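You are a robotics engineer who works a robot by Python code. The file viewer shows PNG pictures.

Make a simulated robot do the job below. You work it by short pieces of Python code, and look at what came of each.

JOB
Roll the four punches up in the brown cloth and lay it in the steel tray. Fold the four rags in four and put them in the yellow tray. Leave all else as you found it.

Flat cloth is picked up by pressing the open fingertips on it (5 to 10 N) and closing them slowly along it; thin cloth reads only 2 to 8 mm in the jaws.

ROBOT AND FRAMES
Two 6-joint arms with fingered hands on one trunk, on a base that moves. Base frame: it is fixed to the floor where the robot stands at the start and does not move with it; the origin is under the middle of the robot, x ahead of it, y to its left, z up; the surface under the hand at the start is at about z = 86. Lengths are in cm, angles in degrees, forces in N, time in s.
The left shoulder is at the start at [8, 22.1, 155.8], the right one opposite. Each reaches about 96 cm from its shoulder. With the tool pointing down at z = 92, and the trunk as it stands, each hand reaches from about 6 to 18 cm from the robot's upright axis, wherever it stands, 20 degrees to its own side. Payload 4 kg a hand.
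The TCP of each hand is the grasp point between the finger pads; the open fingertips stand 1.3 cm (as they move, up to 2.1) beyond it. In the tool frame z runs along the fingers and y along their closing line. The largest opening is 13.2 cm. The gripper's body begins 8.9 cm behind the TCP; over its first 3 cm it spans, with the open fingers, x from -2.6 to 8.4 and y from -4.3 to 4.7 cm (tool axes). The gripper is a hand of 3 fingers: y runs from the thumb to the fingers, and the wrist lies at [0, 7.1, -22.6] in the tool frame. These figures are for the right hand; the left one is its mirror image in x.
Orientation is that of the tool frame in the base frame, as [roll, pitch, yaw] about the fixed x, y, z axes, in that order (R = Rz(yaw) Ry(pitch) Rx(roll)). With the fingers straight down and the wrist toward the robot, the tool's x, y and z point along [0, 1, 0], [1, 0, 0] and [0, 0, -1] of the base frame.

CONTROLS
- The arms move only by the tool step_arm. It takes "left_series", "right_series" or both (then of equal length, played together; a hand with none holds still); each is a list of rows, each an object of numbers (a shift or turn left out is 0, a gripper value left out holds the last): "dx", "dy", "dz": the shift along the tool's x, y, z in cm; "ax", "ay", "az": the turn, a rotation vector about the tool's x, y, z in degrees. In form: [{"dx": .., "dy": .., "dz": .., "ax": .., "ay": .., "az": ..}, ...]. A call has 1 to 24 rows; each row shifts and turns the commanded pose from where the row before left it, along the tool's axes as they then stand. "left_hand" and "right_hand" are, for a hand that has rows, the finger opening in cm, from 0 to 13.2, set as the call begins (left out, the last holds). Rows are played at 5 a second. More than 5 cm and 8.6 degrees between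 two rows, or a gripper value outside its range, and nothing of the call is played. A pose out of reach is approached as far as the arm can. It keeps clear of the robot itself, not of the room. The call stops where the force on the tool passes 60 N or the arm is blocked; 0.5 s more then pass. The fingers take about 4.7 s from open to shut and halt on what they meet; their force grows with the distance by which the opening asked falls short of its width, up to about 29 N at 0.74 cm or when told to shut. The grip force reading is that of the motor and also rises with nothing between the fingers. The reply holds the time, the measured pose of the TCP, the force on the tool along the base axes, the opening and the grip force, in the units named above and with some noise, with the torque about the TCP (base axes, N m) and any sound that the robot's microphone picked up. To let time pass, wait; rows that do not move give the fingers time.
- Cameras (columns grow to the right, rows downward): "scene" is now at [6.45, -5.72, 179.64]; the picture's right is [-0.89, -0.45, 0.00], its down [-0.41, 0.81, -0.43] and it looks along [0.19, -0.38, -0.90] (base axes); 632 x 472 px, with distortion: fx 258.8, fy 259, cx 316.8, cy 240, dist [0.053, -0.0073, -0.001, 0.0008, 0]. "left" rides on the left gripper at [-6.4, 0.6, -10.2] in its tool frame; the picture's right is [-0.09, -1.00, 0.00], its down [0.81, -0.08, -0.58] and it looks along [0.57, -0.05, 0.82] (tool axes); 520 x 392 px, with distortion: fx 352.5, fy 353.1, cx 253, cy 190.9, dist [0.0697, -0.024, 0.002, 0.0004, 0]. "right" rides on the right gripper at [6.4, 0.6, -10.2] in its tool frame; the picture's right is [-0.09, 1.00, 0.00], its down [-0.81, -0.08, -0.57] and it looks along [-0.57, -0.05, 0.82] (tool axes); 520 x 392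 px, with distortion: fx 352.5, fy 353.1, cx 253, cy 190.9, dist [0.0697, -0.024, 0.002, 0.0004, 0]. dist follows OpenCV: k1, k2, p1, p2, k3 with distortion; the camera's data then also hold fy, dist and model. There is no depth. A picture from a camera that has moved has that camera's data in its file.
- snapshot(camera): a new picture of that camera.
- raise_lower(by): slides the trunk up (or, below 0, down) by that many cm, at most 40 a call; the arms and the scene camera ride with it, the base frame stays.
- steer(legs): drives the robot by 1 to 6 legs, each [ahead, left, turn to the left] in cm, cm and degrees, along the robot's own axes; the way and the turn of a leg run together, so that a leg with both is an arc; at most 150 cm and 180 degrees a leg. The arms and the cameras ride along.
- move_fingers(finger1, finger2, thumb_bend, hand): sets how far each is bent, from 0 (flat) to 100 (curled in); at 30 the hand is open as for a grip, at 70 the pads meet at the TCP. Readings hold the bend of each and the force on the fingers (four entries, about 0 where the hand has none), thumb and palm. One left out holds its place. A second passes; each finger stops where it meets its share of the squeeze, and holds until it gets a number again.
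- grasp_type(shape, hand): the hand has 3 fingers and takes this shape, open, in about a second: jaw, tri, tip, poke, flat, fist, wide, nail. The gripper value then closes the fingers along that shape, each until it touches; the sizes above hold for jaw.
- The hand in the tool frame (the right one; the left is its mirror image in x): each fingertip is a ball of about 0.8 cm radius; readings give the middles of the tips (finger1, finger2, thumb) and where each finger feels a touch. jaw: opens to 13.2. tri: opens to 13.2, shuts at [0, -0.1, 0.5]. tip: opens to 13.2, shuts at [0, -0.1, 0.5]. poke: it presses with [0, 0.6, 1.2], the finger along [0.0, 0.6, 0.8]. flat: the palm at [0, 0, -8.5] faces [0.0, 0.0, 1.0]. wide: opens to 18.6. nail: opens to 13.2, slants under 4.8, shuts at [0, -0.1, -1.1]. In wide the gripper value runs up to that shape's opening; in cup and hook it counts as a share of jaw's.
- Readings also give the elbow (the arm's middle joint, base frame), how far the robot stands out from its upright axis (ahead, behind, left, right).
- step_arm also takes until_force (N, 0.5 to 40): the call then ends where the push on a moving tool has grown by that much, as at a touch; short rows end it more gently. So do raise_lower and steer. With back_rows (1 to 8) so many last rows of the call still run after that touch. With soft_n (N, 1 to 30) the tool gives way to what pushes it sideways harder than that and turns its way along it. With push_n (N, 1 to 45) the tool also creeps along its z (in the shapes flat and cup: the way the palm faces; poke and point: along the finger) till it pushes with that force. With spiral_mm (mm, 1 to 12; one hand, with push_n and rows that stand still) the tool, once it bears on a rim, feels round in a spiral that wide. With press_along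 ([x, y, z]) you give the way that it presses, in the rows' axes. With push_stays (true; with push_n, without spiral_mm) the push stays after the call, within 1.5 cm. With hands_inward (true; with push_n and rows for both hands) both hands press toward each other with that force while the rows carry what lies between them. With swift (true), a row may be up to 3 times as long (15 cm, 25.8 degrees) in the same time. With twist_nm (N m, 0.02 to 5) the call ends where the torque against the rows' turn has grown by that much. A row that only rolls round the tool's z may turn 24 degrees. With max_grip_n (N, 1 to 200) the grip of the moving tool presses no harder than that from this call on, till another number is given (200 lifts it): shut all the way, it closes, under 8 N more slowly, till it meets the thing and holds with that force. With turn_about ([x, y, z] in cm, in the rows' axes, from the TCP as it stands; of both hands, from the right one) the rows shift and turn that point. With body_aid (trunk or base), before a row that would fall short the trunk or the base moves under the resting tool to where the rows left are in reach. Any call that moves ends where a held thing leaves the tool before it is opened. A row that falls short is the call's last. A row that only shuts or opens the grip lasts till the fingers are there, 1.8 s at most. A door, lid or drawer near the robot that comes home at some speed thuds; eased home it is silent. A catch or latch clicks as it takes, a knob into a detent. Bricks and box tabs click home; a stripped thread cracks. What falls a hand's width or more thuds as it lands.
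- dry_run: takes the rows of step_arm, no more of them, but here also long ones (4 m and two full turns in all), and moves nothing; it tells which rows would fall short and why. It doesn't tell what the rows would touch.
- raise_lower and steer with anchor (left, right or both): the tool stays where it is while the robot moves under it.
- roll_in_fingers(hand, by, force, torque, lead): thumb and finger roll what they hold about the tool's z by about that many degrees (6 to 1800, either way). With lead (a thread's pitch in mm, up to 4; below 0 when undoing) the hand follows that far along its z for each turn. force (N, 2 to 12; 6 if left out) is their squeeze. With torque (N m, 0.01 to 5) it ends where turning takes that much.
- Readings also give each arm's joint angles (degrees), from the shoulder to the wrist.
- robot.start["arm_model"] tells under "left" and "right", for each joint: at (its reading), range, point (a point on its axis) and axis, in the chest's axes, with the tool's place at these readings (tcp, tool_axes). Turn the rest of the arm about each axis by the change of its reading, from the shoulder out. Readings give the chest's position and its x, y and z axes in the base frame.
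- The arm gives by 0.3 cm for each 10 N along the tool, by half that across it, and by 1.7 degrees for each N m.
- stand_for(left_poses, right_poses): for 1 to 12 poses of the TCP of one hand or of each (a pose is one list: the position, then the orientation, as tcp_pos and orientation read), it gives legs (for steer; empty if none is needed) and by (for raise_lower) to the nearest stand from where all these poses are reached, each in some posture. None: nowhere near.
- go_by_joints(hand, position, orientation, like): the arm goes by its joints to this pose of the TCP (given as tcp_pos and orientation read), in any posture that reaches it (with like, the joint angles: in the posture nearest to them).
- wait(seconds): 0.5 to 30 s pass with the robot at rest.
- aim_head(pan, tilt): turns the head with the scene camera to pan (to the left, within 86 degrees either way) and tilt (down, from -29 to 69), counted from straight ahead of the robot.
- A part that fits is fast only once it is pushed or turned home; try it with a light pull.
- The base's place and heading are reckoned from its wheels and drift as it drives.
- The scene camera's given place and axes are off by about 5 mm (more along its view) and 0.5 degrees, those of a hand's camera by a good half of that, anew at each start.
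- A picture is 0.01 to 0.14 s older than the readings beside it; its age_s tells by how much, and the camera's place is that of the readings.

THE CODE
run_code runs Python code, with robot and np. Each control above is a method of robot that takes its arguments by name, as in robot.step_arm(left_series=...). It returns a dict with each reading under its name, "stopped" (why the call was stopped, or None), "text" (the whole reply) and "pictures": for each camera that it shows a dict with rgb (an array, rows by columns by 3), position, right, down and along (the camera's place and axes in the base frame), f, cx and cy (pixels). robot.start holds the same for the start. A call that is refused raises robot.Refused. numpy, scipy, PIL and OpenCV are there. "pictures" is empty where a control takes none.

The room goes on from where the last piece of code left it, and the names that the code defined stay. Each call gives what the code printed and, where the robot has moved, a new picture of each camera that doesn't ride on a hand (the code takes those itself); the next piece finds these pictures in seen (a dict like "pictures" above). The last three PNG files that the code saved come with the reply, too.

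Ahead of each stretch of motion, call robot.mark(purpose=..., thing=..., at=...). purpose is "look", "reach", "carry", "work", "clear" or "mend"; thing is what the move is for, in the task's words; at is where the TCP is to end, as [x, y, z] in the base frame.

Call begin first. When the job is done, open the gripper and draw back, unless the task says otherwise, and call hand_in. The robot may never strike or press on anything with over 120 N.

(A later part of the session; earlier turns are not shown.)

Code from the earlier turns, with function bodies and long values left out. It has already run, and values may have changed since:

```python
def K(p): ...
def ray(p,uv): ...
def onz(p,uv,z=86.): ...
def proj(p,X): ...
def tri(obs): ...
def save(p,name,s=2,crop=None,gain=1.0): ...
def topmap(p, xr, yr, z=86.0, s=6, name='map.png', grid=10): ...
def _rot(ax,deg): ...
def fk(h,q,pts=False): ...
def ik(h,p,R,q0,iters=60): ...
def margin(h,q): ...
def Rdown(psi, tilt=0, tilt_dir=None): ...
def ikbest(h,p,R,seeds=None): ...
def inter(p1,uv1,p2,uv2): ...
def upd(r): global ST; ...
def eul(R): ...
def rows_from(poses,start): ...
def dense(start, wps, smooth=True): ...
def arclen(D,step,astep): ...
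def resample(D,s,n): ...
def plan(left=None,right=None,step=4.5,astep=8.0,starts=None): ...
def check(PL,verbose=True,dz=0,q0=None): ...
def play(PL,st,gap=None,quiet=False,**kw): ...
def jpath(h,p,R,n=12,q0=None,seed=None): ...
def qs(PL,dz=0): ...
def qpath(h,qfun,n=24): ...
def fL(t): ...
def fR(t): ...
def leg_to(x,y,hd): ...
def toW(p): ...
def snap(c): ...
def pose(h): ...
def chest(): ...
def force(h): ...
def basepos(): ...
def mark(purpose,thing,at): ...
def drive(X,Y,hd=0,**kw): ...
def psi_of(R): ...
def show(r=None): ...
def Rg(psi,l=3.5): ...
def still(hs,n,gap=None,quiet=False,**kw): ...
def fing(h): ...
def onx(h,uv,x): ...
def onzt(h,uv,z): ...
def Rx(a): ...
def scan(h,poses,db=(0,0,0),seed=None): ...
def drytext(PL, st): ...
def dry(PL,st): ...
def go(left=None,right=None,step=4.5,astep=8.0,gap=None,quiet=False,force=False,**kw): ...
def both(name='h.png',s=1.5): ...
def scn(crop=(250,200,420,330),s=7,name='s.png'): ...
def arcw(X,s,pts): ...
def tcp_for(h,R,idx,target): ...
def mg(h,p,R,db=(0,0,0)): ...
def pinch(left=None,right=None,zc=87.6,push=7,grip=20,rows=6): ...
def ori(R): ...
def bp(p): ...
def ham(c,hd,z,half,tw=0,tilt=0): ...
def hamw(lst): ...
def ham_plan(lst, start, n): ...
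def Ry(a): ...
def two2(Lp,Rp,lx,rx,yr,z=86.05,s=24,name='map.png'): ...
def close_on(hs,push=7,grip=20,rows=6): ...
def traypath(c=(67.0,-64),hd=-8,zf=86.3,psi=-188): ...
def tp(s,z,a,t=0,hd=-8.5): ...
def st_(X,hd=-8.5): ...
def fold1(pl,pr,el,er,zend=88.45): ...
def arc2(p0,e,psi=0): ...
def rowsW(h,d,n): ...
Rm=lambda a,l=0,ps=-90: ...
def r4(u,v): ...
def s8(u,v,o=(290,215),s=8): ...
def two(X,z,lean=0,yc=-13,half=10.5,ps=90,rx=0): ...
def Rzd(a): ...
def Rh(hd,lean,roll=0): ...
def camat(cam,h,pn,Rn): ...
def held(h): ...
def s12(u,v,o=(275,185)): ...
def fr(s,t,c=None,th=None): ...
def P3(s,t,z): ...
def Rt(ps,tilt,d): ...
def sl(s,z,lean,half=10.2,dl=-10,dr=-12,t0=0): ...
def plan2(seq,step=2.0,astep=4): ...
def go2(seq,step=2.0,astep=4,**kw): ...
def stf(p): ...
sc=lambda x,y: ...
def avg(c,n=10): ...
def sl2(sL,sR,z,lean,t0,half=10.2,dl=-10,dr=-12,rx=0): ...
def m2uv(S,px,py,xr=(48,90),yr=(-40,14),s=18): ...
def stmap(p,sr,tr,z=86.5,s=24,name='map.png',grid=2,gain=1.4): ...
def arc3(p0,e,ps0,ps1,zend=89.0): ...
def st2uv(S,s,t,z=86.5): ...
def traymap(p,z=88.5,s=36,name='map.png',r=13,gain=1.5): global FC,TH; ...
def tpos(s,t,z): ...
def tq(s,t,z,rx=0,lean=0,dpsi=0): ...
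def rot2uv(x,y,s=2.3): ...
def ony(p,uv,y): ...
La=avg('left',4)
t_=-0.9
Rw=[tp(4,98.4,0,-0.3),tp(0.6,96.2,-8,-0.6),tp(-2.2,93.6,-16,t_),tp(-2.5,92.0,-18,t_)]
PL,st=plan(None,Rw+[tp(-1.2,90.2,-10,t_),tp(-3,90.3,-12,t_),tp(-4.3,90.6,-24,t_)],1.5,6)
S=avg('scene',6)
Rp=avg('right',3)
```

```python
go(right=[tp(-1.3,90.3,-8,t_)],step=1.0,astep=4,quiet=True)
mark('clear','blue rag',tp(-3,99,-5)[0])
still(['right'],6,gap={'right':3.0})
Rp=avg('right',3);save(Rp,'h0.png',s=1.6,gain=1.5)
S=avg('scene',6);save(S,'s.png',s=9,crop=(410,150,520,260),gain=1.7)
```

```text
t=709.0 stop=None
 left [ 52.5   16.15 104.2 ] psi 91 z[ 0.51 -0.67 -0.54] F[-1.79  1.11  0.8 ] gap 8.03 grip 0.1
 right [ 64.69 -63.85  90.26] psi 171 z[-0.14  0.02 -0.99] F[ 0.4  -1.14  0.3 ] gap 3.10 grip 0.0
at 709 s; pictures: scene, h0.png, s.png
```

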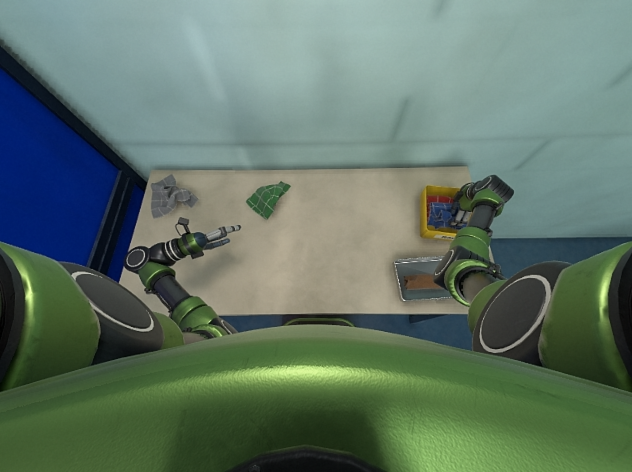

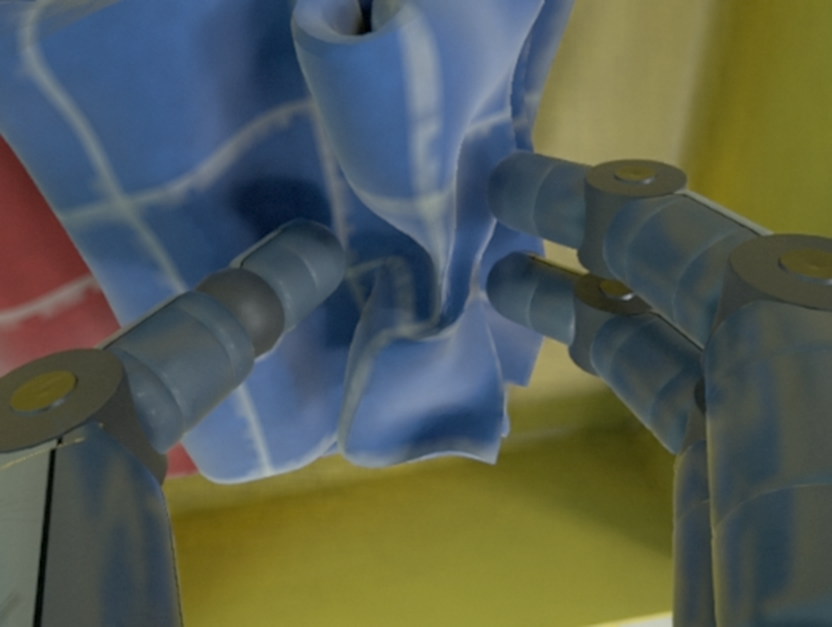

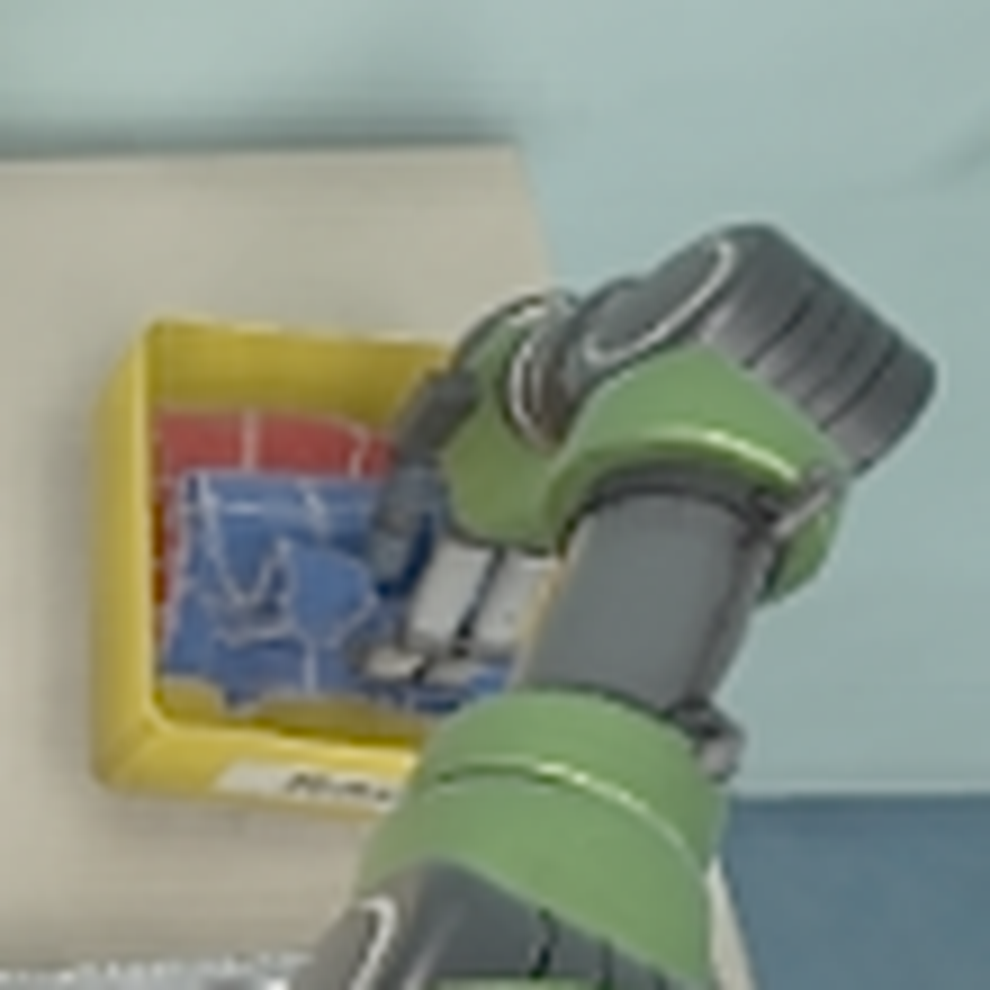

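```python
go(right=[tp(-1.3,93.5,-5,t_),tp(-1.5,98,0,-5),tp(-2,100,4,-9)],step=2.2,astep=5,gap={'right':4.5})
robot.wait(seconds=0.5)
Ra=avg('right',4);save(Ra,'h.png',s=2.2,gain=1.5);traymap(Ra,z=88.8)
S=avg('scene',6);save(S,'s.png',s=9,crop=(410,150,520,260),gain=1.7)
```

```text
t=711.0 stop=None
 left [ 52.5   16.12 104.21] psi 91 z[ 0.51 -0.67 -0.54] F[-1.6   1.23  0.8 ] gap 8.03 grip 0.1
 right [ 62.79 -71.84  99.99] psi 172 z[ 0.07 -0.01 -1.  ] F[ 0.54 -1.1  -0.7 ] gap 4.49 grip 0.0
at 712 s; pictures: scene, h.png, map.png, s.png
```

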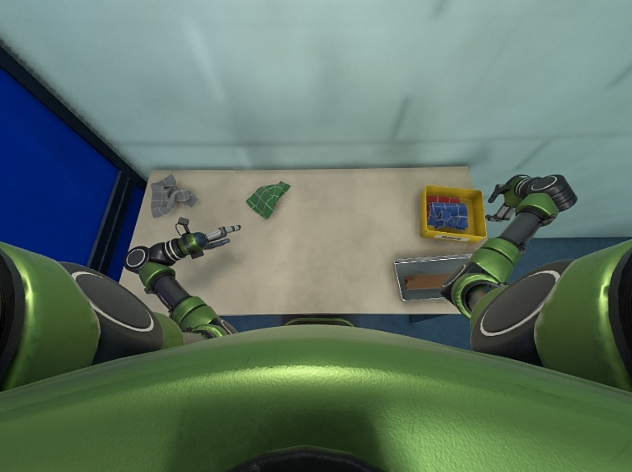

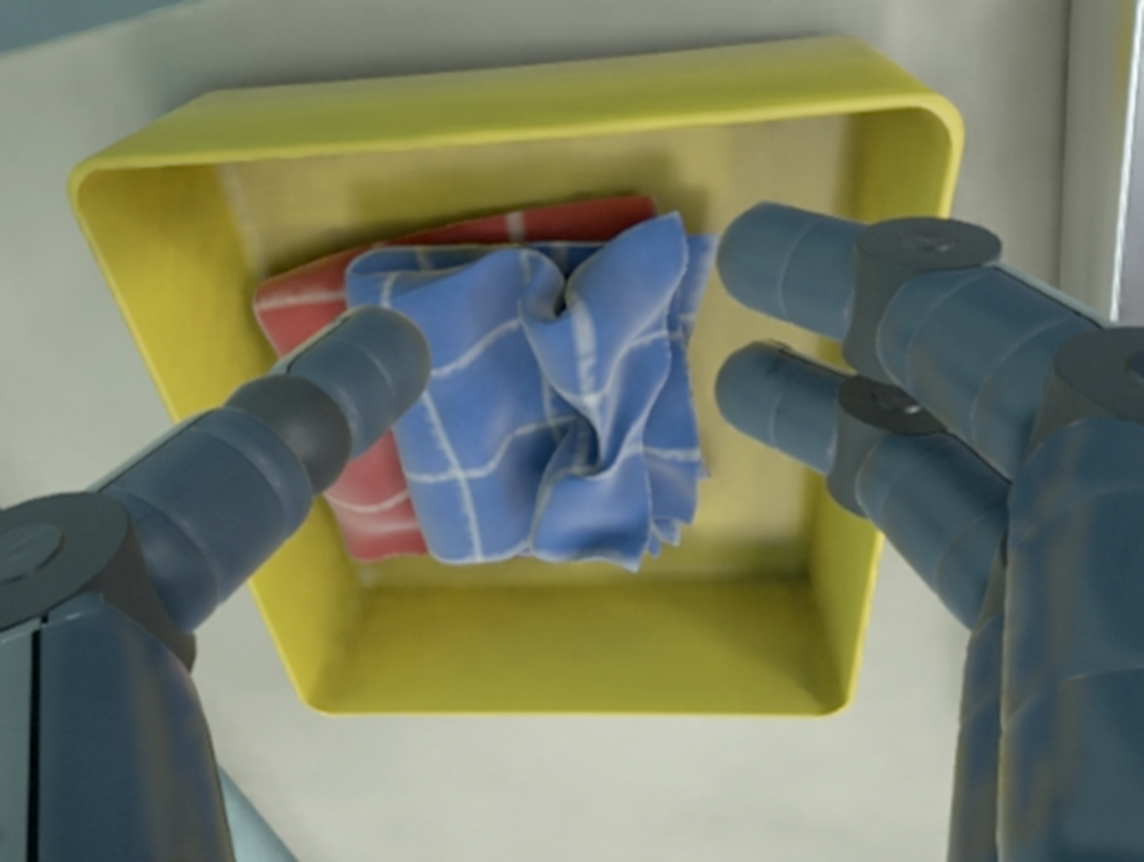

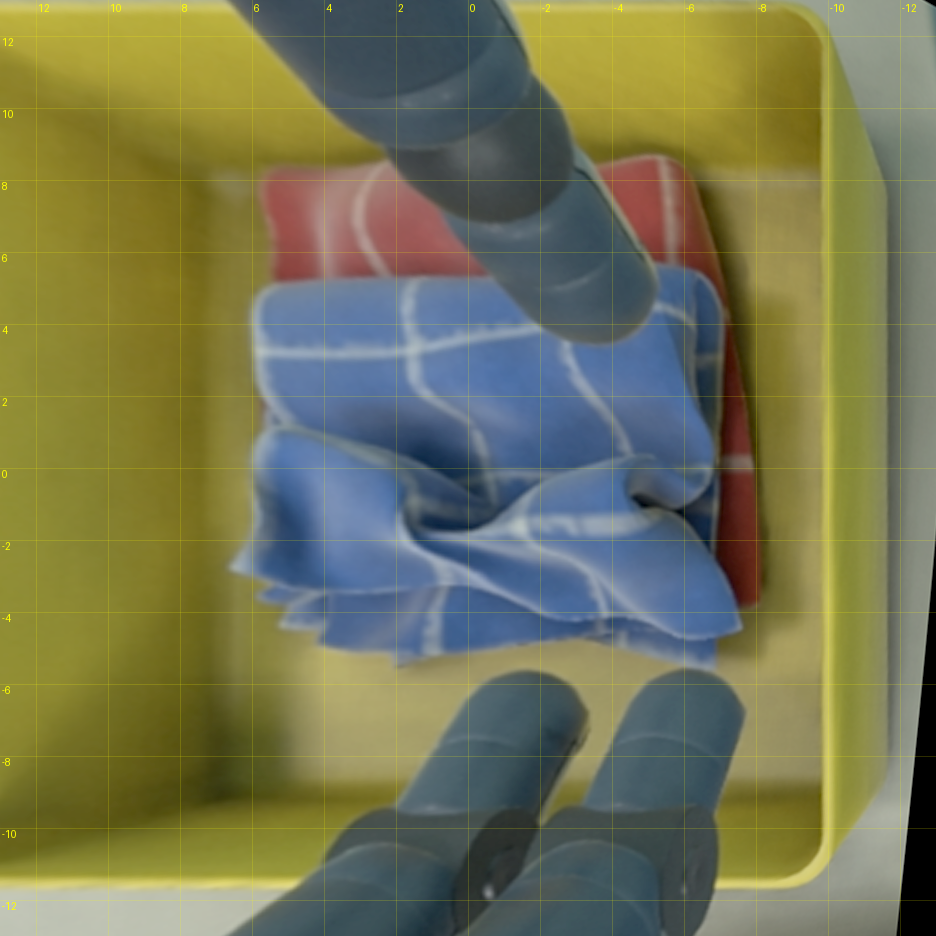

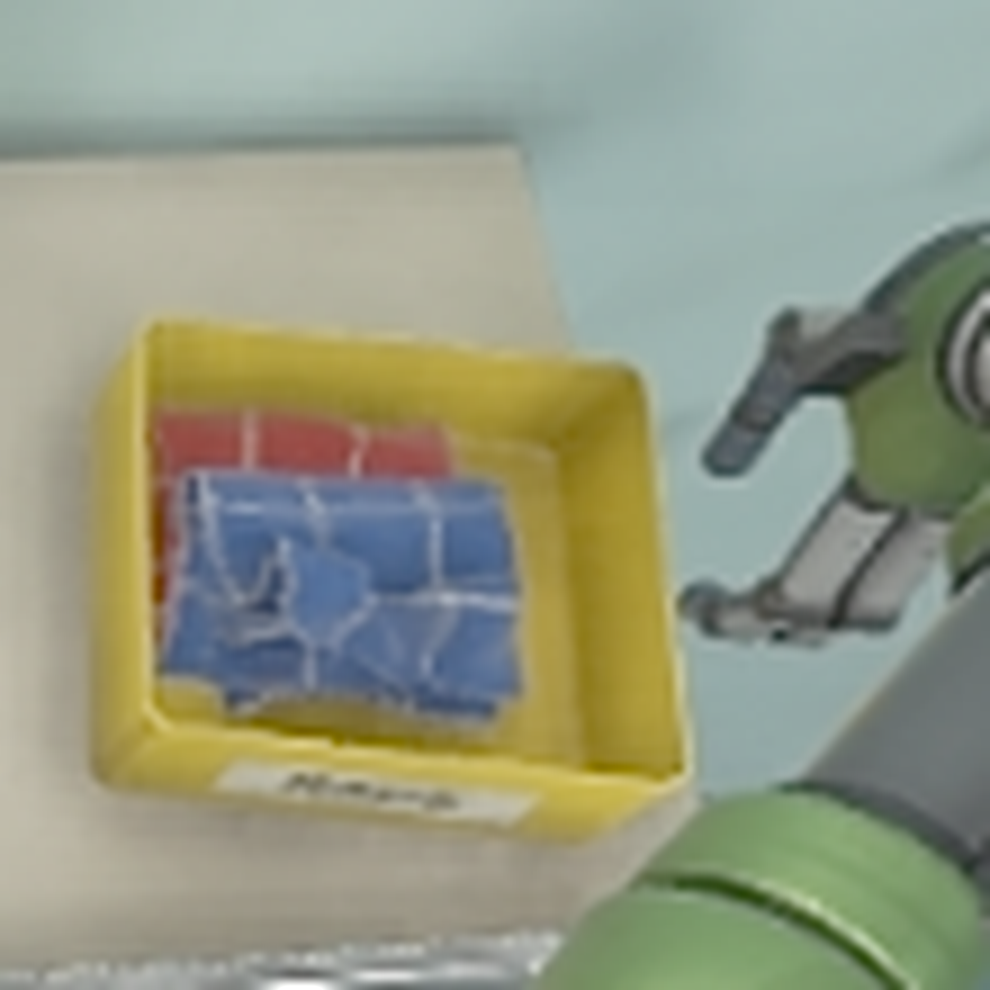

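```python
Rw=[tq(0,-5,100,0,10,-50),tq(2.2,-0.5,96,0,9,-5),tq(2.6,-0.3,92.5,0,8),tq(2.6,-0.3,89.5,0,8)]
Rs=[tq(4.4,-0.3,89.4,0,9),tq(6.2,-0.3,89.5,0,11)]
PL,st=plan(None,Rw+Rs,2.5,8);print(drytext(PL,st));check(PL)
mark('work','blue rag: smooth the ruffle',Rs[-1][0])
go(right=Rw,step=2.3,gap={'right':5.6})
Rp=avg('right',3);save(Rp,'h0.png',s=1.6,gain=1.5)
```

```text
right hand would fall short: row 13, 14, 15 (row 13: the arm is stretched; short by 1.1 cm and 0.0 degrees; the last pose is in reach with the trunk moved by -20.0 cm; with body_aid the robot looks for a place from which the rows are in reach)
right rows 15 min margin 23 err 4.17 maxjump 17 end q [ 37.  42.   0.  25.  38. -82.  47.]
right hand would fall short: row 14 (row 14: the arm is stretched; short by 2.4 cm and 0.0 degrees; the last pose is in reach with the trunk moved by -15.0 cm; with body_aid the robot looks for a place from which the rows are in reach)
right rows 14 min margin 0 err 3.91 maxjump 29 end q [ 38.  52.   0.   2.  38. -74.  40.]
Traceback (most recent call last):
  File "code248", line 5, in <module>
    go(right=Rw,step=2.3,gap={'right':5.6})
    ~~^^^^^^^^^^^^^^^^^^^^^^^^^^^^^^^^^^^^^
  File "code42", line 13, in go
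    print(t);check(PL);raise RuntimeError('path not reachable')
                       ^^^^^^^^^^^^^^^^^^^^^^^^^^^^^^^^^^^^^^^^
RuntimeError: path not reachable
at 712 s; pictures: scene
```

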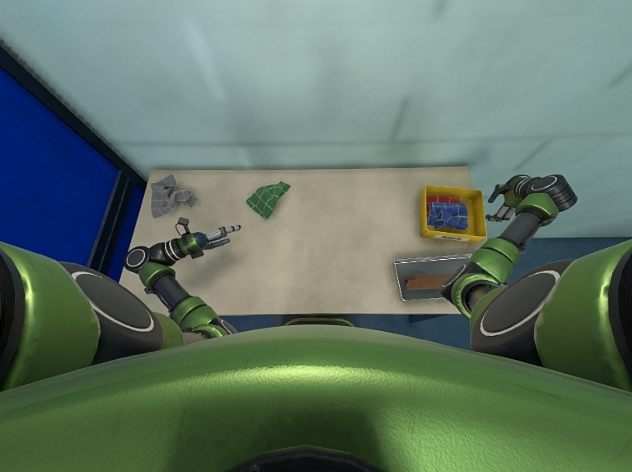

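```python
print(*scan('right',[tq(2.6,-0.3,92.5,0,8),tq(2.6,-0.3,89.5,0,8)]+Rs,db=(0,0,-7),seed=np.array([37,42,0,45,38,-82,57.])),sep='\n')
go(right=[tq(0,-5,100.3,0,10,-50),tq(2.6,-0.3,99.7,0,8)],step=2.5,gap={'right':5.6},quiet=True)
r=upd(robot.raise_lower(by=-7));show()
go(right=[tq(2.7,-0.3,89.5,0,8)],step=1.2)
Rp=avg('right',3);save(Rp,'h0.png',s=1.6,gain=1.5)
```

```text
[38, 37, 48, 38, -99, 59] m16 e0.0 elb[ 38. -50. 121.]
[38, 39, 40, 38, -94, 55] m21 e0.0 elb[ 39. -50. 122.]
[37, 44, 31, 38, -90, 52] m25 e0.0 elb[ 40. -51. 125.]
[37, 49, 19, 40, -84, 48] m17 e0.0 elb[ 42. -52. 128.]
t=716.1 stop=None
 left [52.51 16.15 97.29] psi 91 z[ 0.51 -0.67 -0.54] F[-1.99  0.53  1.3 ] gap 8.03 grip 0.0
 right [ 68.61 -63.87  92.76] psi -98 z[ 0.14 -0.02 -0.99] F[ 0.25 -0.37 -0.1 ] gap 5.57 grip 0.1
t=717.2 stop=None
 left [52.51 16.14 97.22] psi 91 z[ 0.51 -0.67 -0.54] F[-1.57  0.87  1.1 ] gap 8.03 grip 0.0
 right [ 68.71 -63.89  89.53] psi -98 z[ 0.14 -0.02 -0.99] F[ 0.13 -0.18  0.5 ] gap 5.57 grip 0.1
at 717 s; pictures: scene, h0.png
```

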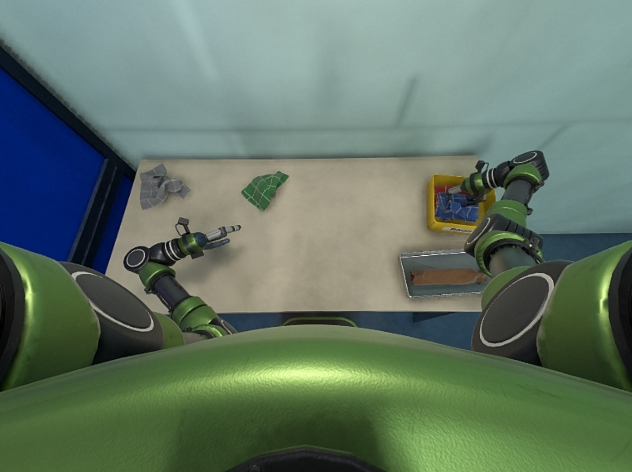

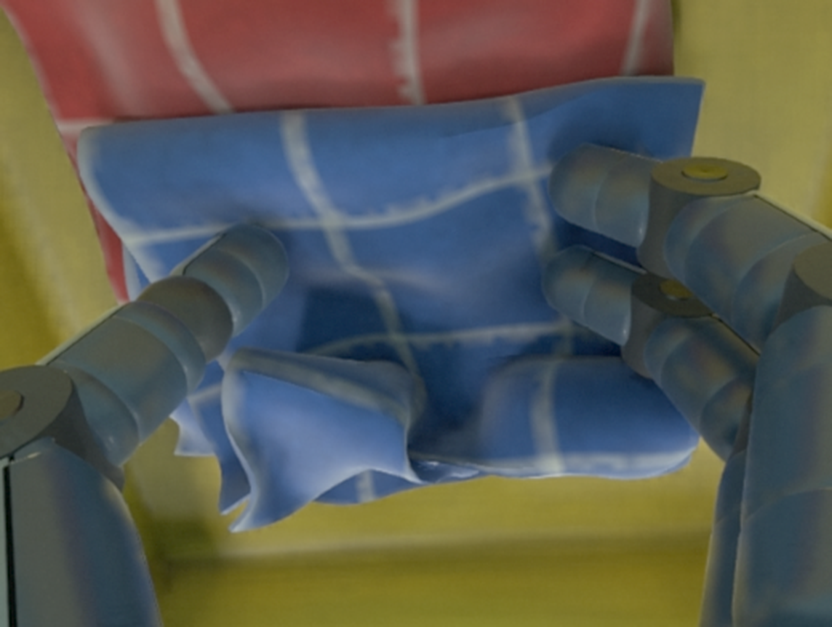

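```python
go(right=[tq(3.4,-0.3,89.25,0,8),tq(6.0,-0.3,89.25,0,10)],step=0.7)
Rp=avg('right',3);save(Rp,'h0.png',s=1.6,gain=1.5)
S=avg('scene',6);save(S,'s.png',s=9,crop=(410,145,520,250),gain=1.7)
```

```text
t=719.6 stop=None
 left [52.49 16.13 97.22] psi 91 z[ 0.51 -0.67 -0.54] F[-2.29  0.81  0.5 ] gap 8.03 grip 0.0
 right [ 71.99 -64.36  89.19] psi -99 z[ 0.17 -0.03 -0.99] F[-0.5  -0.29 -0.3 ] gap 5.60 grip 0.1
at 720 s; pictures: scene, h0.png, s.png
```

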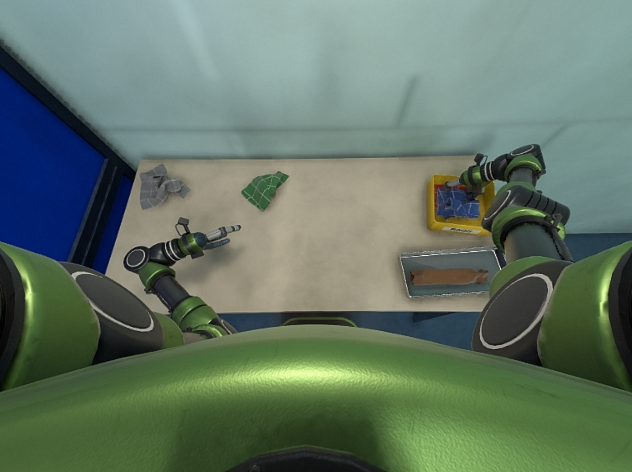

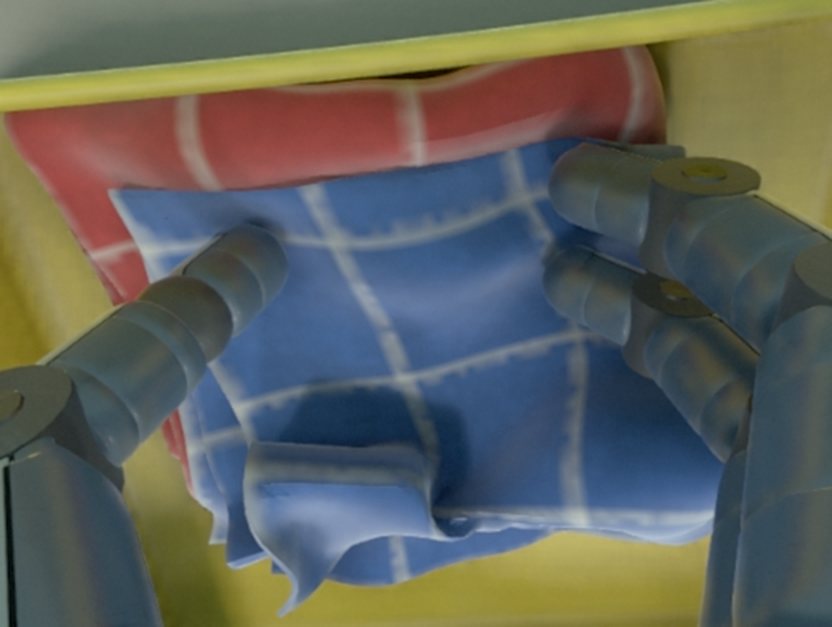

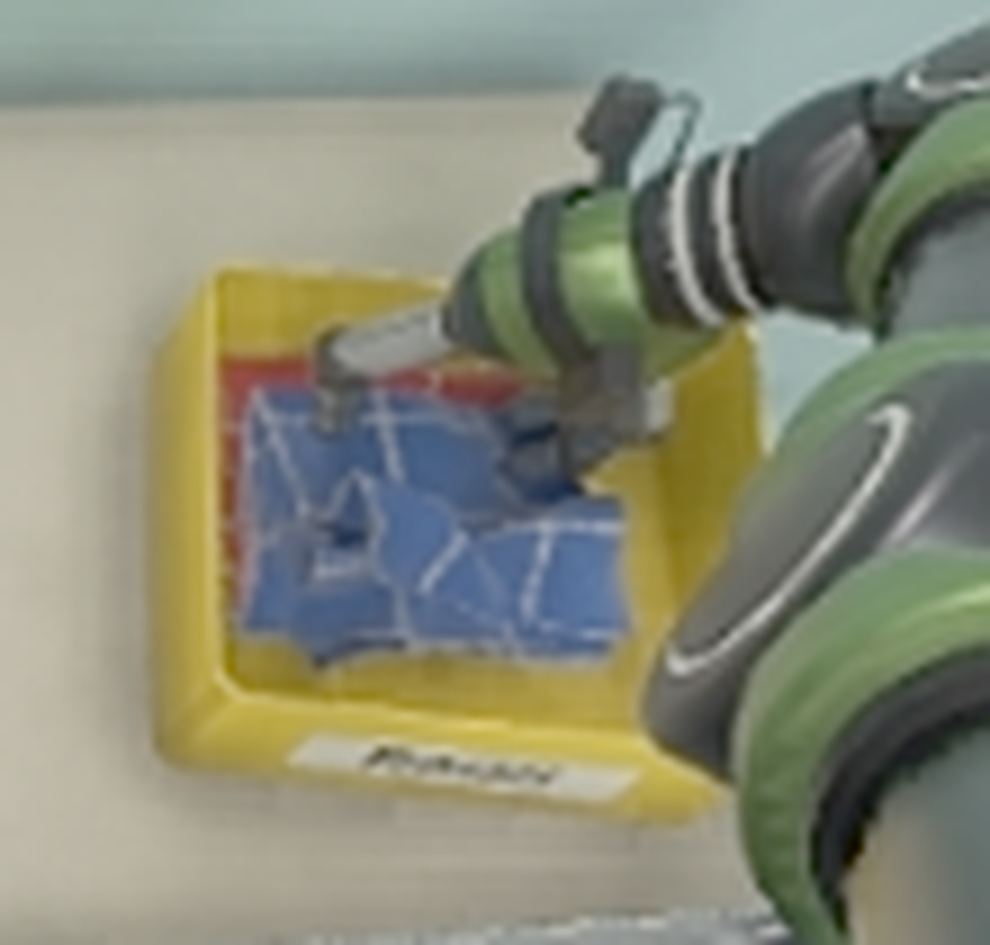

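```python
Rw=[tq(5.6,-0.3,91,0,9),tq(3.2,-0.3,90.9,0,5),tq(1.6,-0.3,89.8,0,2),tq(-1.5,-0.3,89.7,0,0),tq(-5.3,-0.3,89.6,0,-2),tq(-6.2,-0.3,91.5,0,-2)]
PL,st=plan(None,Rw,0.9,8);print(drytext(PL,st));check(PL)
go(right=Rw,step=0.9)
Rw=[tq(-3,-0.3,95,0,3),tq(3,-0.3,99,0,12)]
go(right=Rw,step=2.2)
Rp=avg('right',3);save(Rp,'h0.png',s=2.2,gain=1.5);traymap(Rp,z=88.6)
S=avg('scene',6);save(S,'s.png',s=9,crop=(410,145,520,250),gain=1.7)
```

```text
every row is in reach
right rows 17 min margin 4 err 0.02 maxjump 6 end q [  40.   28.    0.   62.   35. -111.   66.]
t=724.2 stop=None
 left [52.5  16.15 97.21] psi 91 z[ 0.51 -0.67 -0.54] F[-1.34  1.09  0.9 ] gap 8.03 grip 0.1
 right [ 59.97 -62.62  91.51] psi -98 z[-0.03  0.   -1.  ] F[ 0.2  -0.46 -0.1 ] gap 5.60 grip 0.1
t=725.9 stop=None
 left [52.5  16.14 97.21] psi 91 z[ 0.51 -0.67 -0.54] F[-1.47  1.27  1.1 ] gap 8.03 grip 0.1
 right [ 69.05 -63.94  98.92] psi -98 z[ 0.2  -0.03 -0.98] F[-0.03 -0.67 -0.5 ] gap 5.60 grip 0.1
at 726 s; pictures: scene, h0.png, map.png, s.png
```

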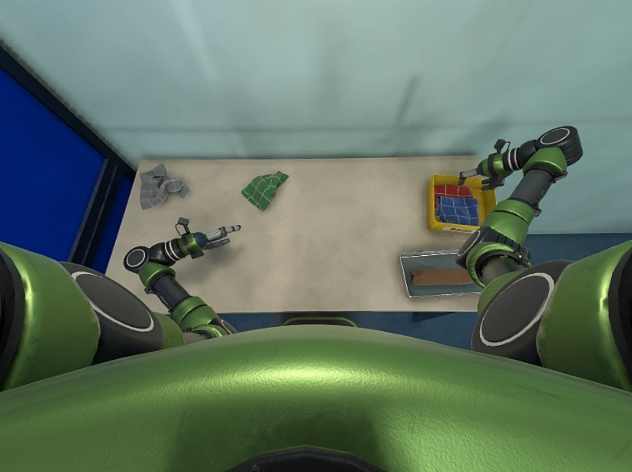

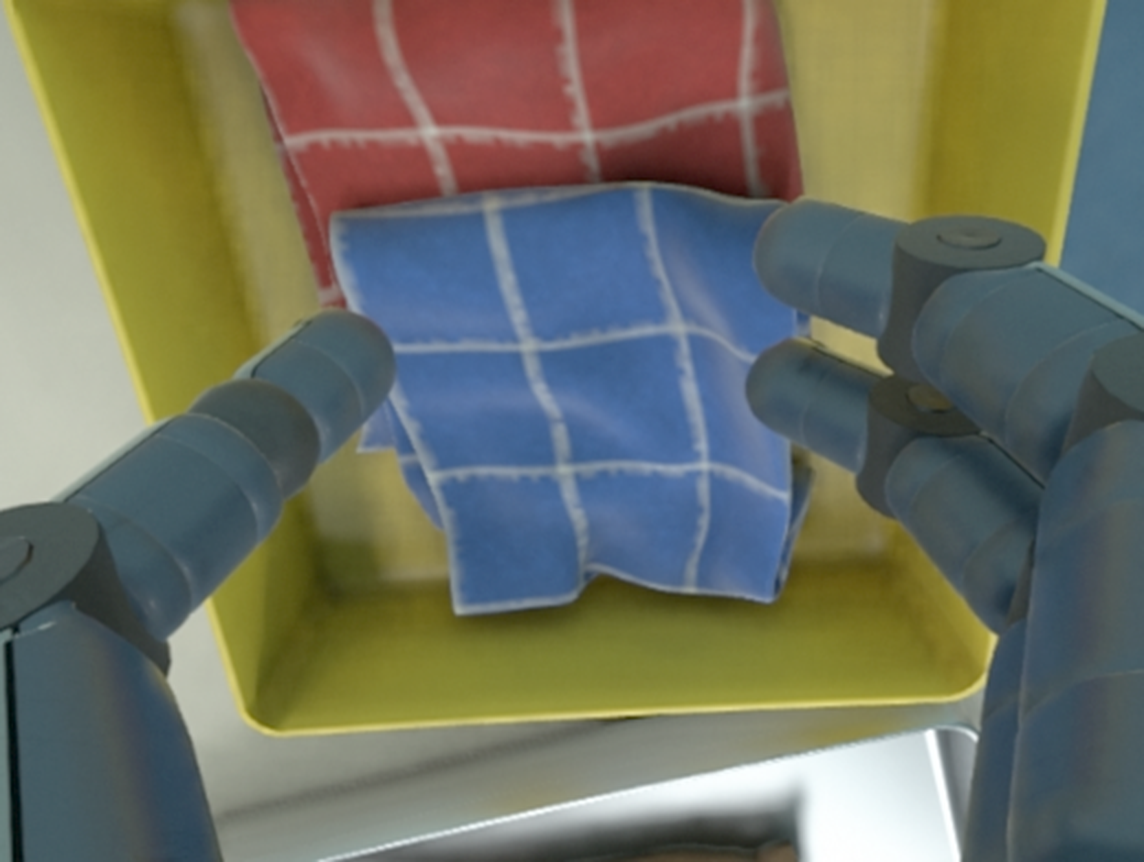

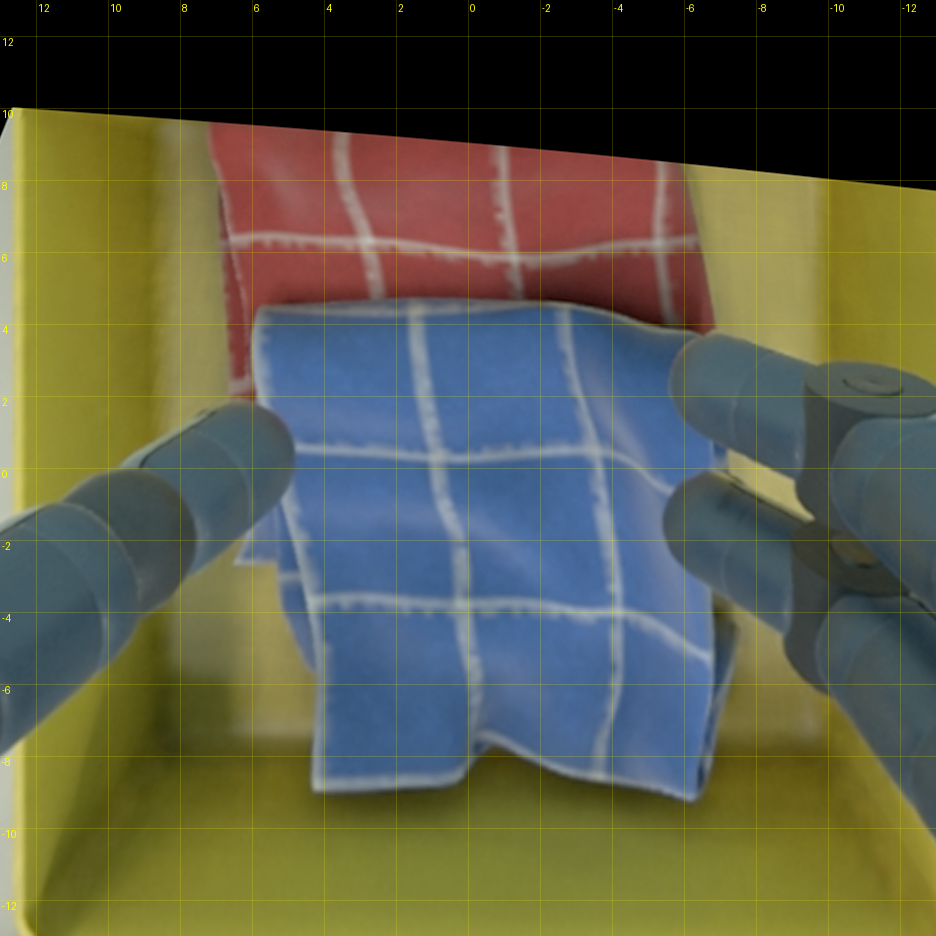

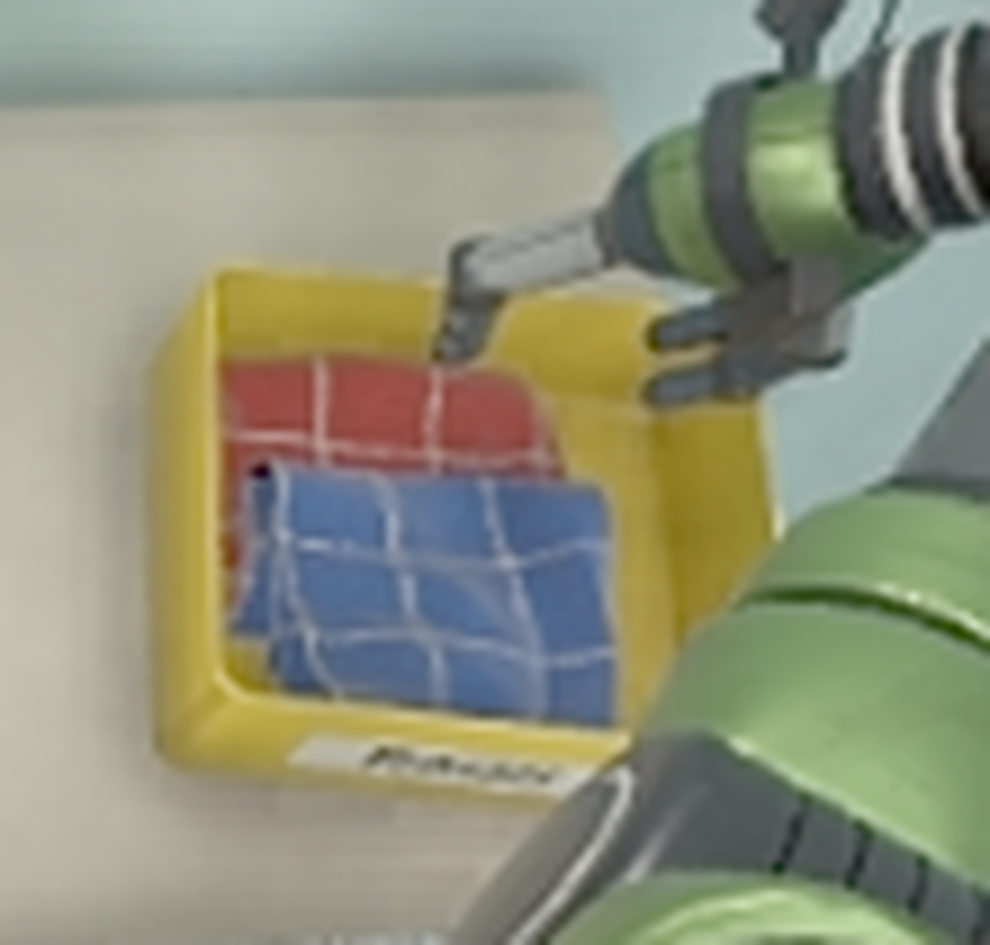

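```python
for nm,a,b in [('x41',(527,347),(398,552)),('x42',(680,328),(512,565)),('x51',(565,470),(425,635)),('x52',(705,465),(535,662)),('x31',(490,200),(385,480)),('x32',(642,187),(487,483)),('lowL',(357,452),(228,635)),('left4',(392,350),(285,540)),('left5',(432,477),(310,640)),('Tl5',(400,463),(272,640)),('fl',(333,215),(280,465))]:
    X,e=tri([(Rp,(a[0]/2.2,a[1]/2.2)),(S,(410+b[0]/9,145+b[1]/9))]);print(nm,np.round(st_(X),1),X[2].round(1),np.round(e,2))
save(Rp,'h0.png',s=6,crop=(130,80,260,290),gain=1.7)
save(S,'s.png',s=18,crop=(430,190,480,228),gain=1.9)
```

```text
x41 [ 0.   1.  87.9] 87.9 [0.01 0.01]
x42 [ 0.2 -3.6 87.6] 87.6 [0.05 0.05]
x51 [-3.9  0.2 88.3] 88.3 [0.09 0.09]
x52 [-4.3 -4.2 87.9] 87.9 [0.13 0.13]
x31 [ 4.1  1.3 87.2] 87.2 [0.37 0.37]
x32 [ 4.2 -2.9 87.3] 87.3 [0.13 0.13]
lowL [-3.8  7.2 86.4] 86.4 [0.12 0.12]
left4 [ 0.2  5.2 87.5] 87.5 [0.06 0.06]
left5 [-4.3  4.5 87.6] 87.6 [0.09 0.09]
Tl5 [-4.1  5.6 86.8] 86.8 [0.1 0.1]
fl [ 4.   5.7 87.6] 87.6 [0.44 0.44]
at 726 s; pictures: h0.png, s.png
```

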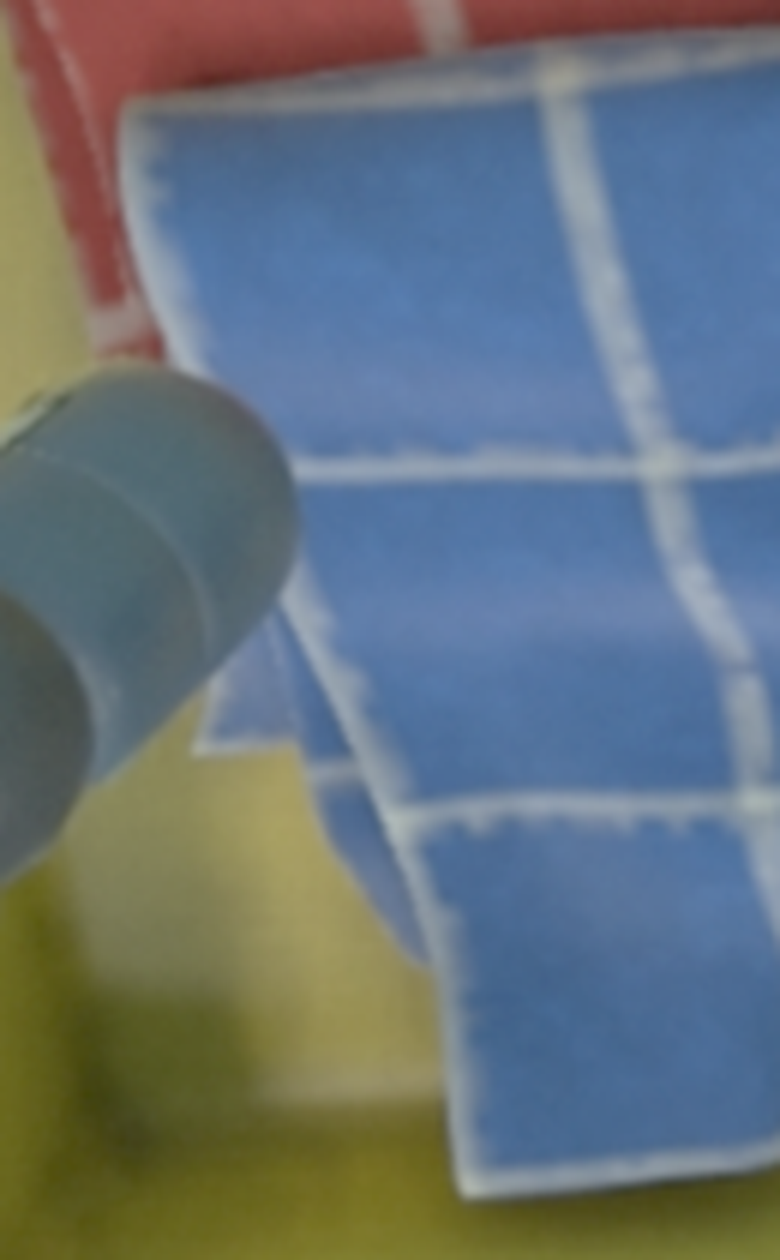

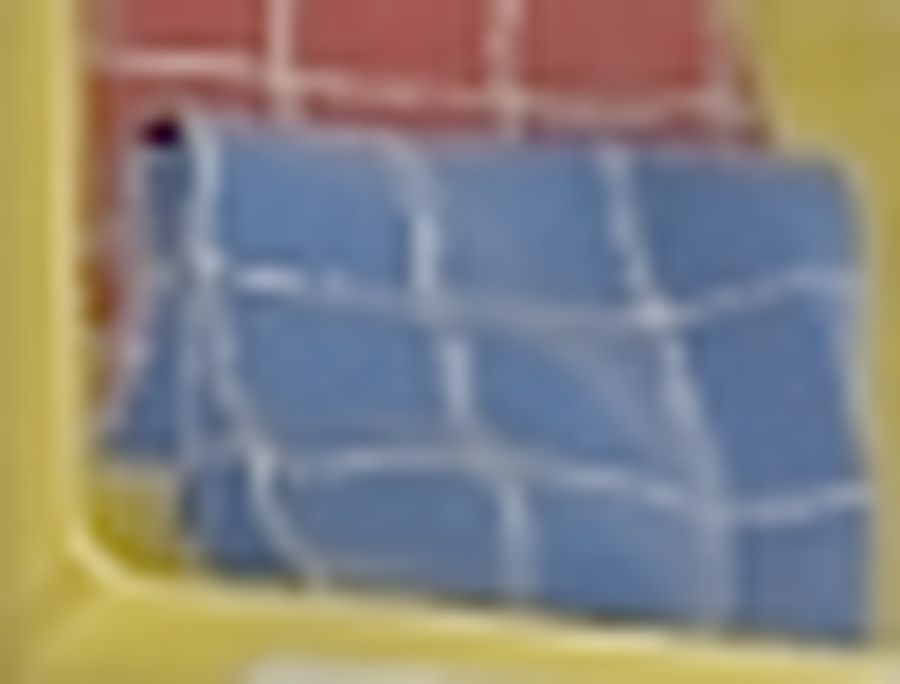

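```python
Rw=[tq(1.4,-0.6,93,0,5),tq(1.0,-0.6,90.3,0,3),tq(1.0,-0.6,89.05,0,3)]
go(right=Rw,step=1.6,quiet=True)
Rp0=avg('right',2)
go(right=[tq(4.0,-0.6,89.05,0,6)],step=0.6)
Rp=avg('right',2);save(np.hstack([Rp0['rgb'],Rp['rgb']]),'h.png',s=1.5,gain=1.5)
S=avg('scene',6);save(S,'s.png',s=14,crop=(425,170,495,232),gain=1.8)
```

```text
t=729.5 stop=None
 left [52.5  16.13 97.21] psi 91 z[ 0.51 -0.67 -0.54] F[-2.39  1.67  0.8 ] gap 8.03 grip 0.1
 right [ 69.93 -64.4   88.99] psi -99 z[ 0.1  -0.02 -0.99] F[-0.53  0.07  0.  ] gap 5.60 grip 0.1
at 730 s; pictures: scene, h.png, s.png
```

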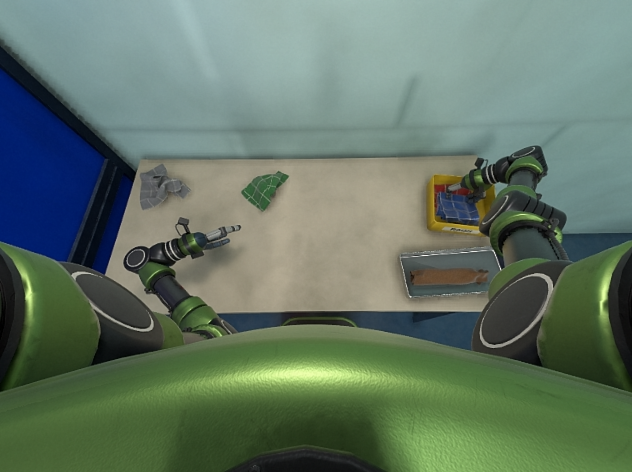

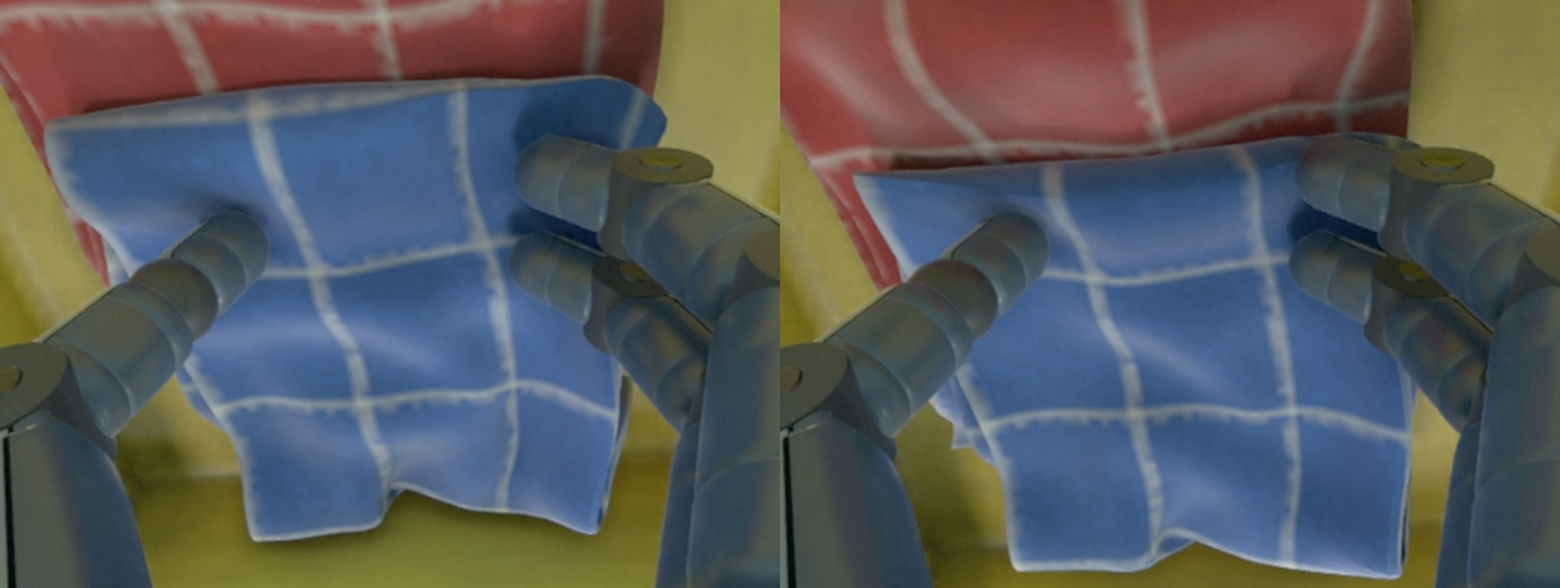

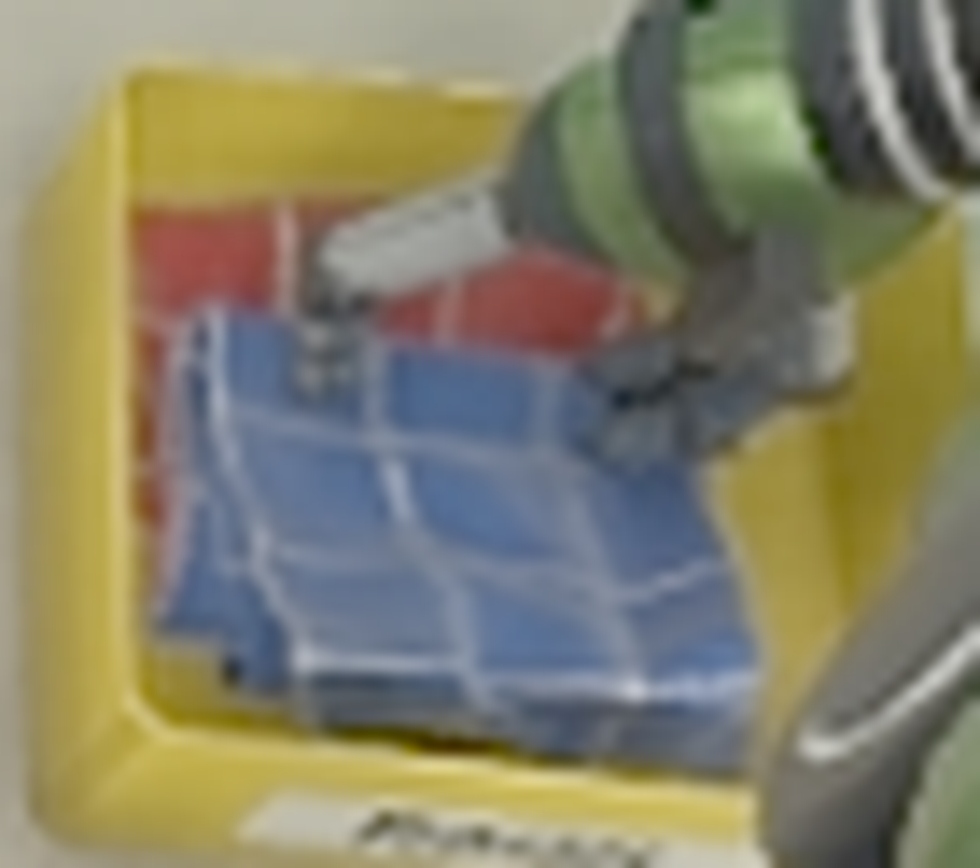

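```python
sc=lambda x,y:(425+x/14,170+y/14)
for nm,a,b in [('Lcorner',(235,571),(303,658)),('Ledge1',(372,563),(468,668)),('Ledge2',(507,567),(632,690)),('x51',(353,414),(432,562)),('x52',(513,411),(598,590)),('x41',(311,280),(385,440)),('lowL',(172,447),(158,635))]:
    X,e=tri([(Rp,(a[0]/1.5,a[1]/1.5)),(S,sc(*b))]);print(nm,np.round(st_(X),1),X[2].round(1),np.round(e,2))
for b in [(250,695),(310,725),(480,705),(600,748),(740,765),(235,672)]: print(b,np.round(st_(onz(S,sc(*b),86.7)),1))
```

```text
Lcorner [-5.8  4.6 89.7] 89.7 [0. 0.]
Ledge1 [-5.6  0.6 89.8] 89.8 [0.14 0.14]
Ledge2 [-5.7 -3.3 90. ] 90.0 [0.2 0.2]
x51 [-1.5  0.6 88. ] 88.0 [0.04 0.04]
x52 [-1.7 -3.8 87.9] 87.9 [0.23 0.23]
x41 [ 2.5  1.2 87.2] 87.2 [0.09 0.09]
lowL [-3.8  7.  86.6] 86.6 [0.17 0.17]
(250, 695) [-5.4  4.6 86.7]
(310, 725) [-6.   3.1 86.7]
(480, 705) [-4.8 -1.1 86.7]
(600, 748) [-5.7 -4.  86.7]
(740, 765) [-5.7 -7.4 86.7]
(235, 672) [-4.7  5.  86.7]
at 730 s; pictures: none, as the robot has not moved
```

```python
go(right=[tq(5.1,-0.6,89.1,0,8),tq(5.2,-0.6,90.5,0,8)],step=0.6,quiet=True)
mark('clear','blue rag',tq(2,3,100)[0])
go(right=[tq(4.5,-0.3,95,0,10),tq(3,0,100,0,13)],step=2.5)
Rp=avg('right',3);save(Rp,'h0.png',s=2.2,gain=1.5);traymap(Rp,z=88)
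S=avg('scene',6);save(S,'s.png',s=14,crop=(425,170,495,232),gain=1.8)
```

```text
t=732.5 stop=None
 left [52.5  16.15 97.21] psi 91 z[ 0.51 -0.67 -0.54] F[-1.98  1.79  1.3 ] gap 8.03 grip 0.1
 right [ 68.97 -63.61 100.01] psi -98 z[ 0.22 -0.03 -0.97] F[ 0.47 -0.6  -0.6 ] gap 5.60 grip 0.0
at 732 s; pictures: scene, h0.png, map.png, s.png
```

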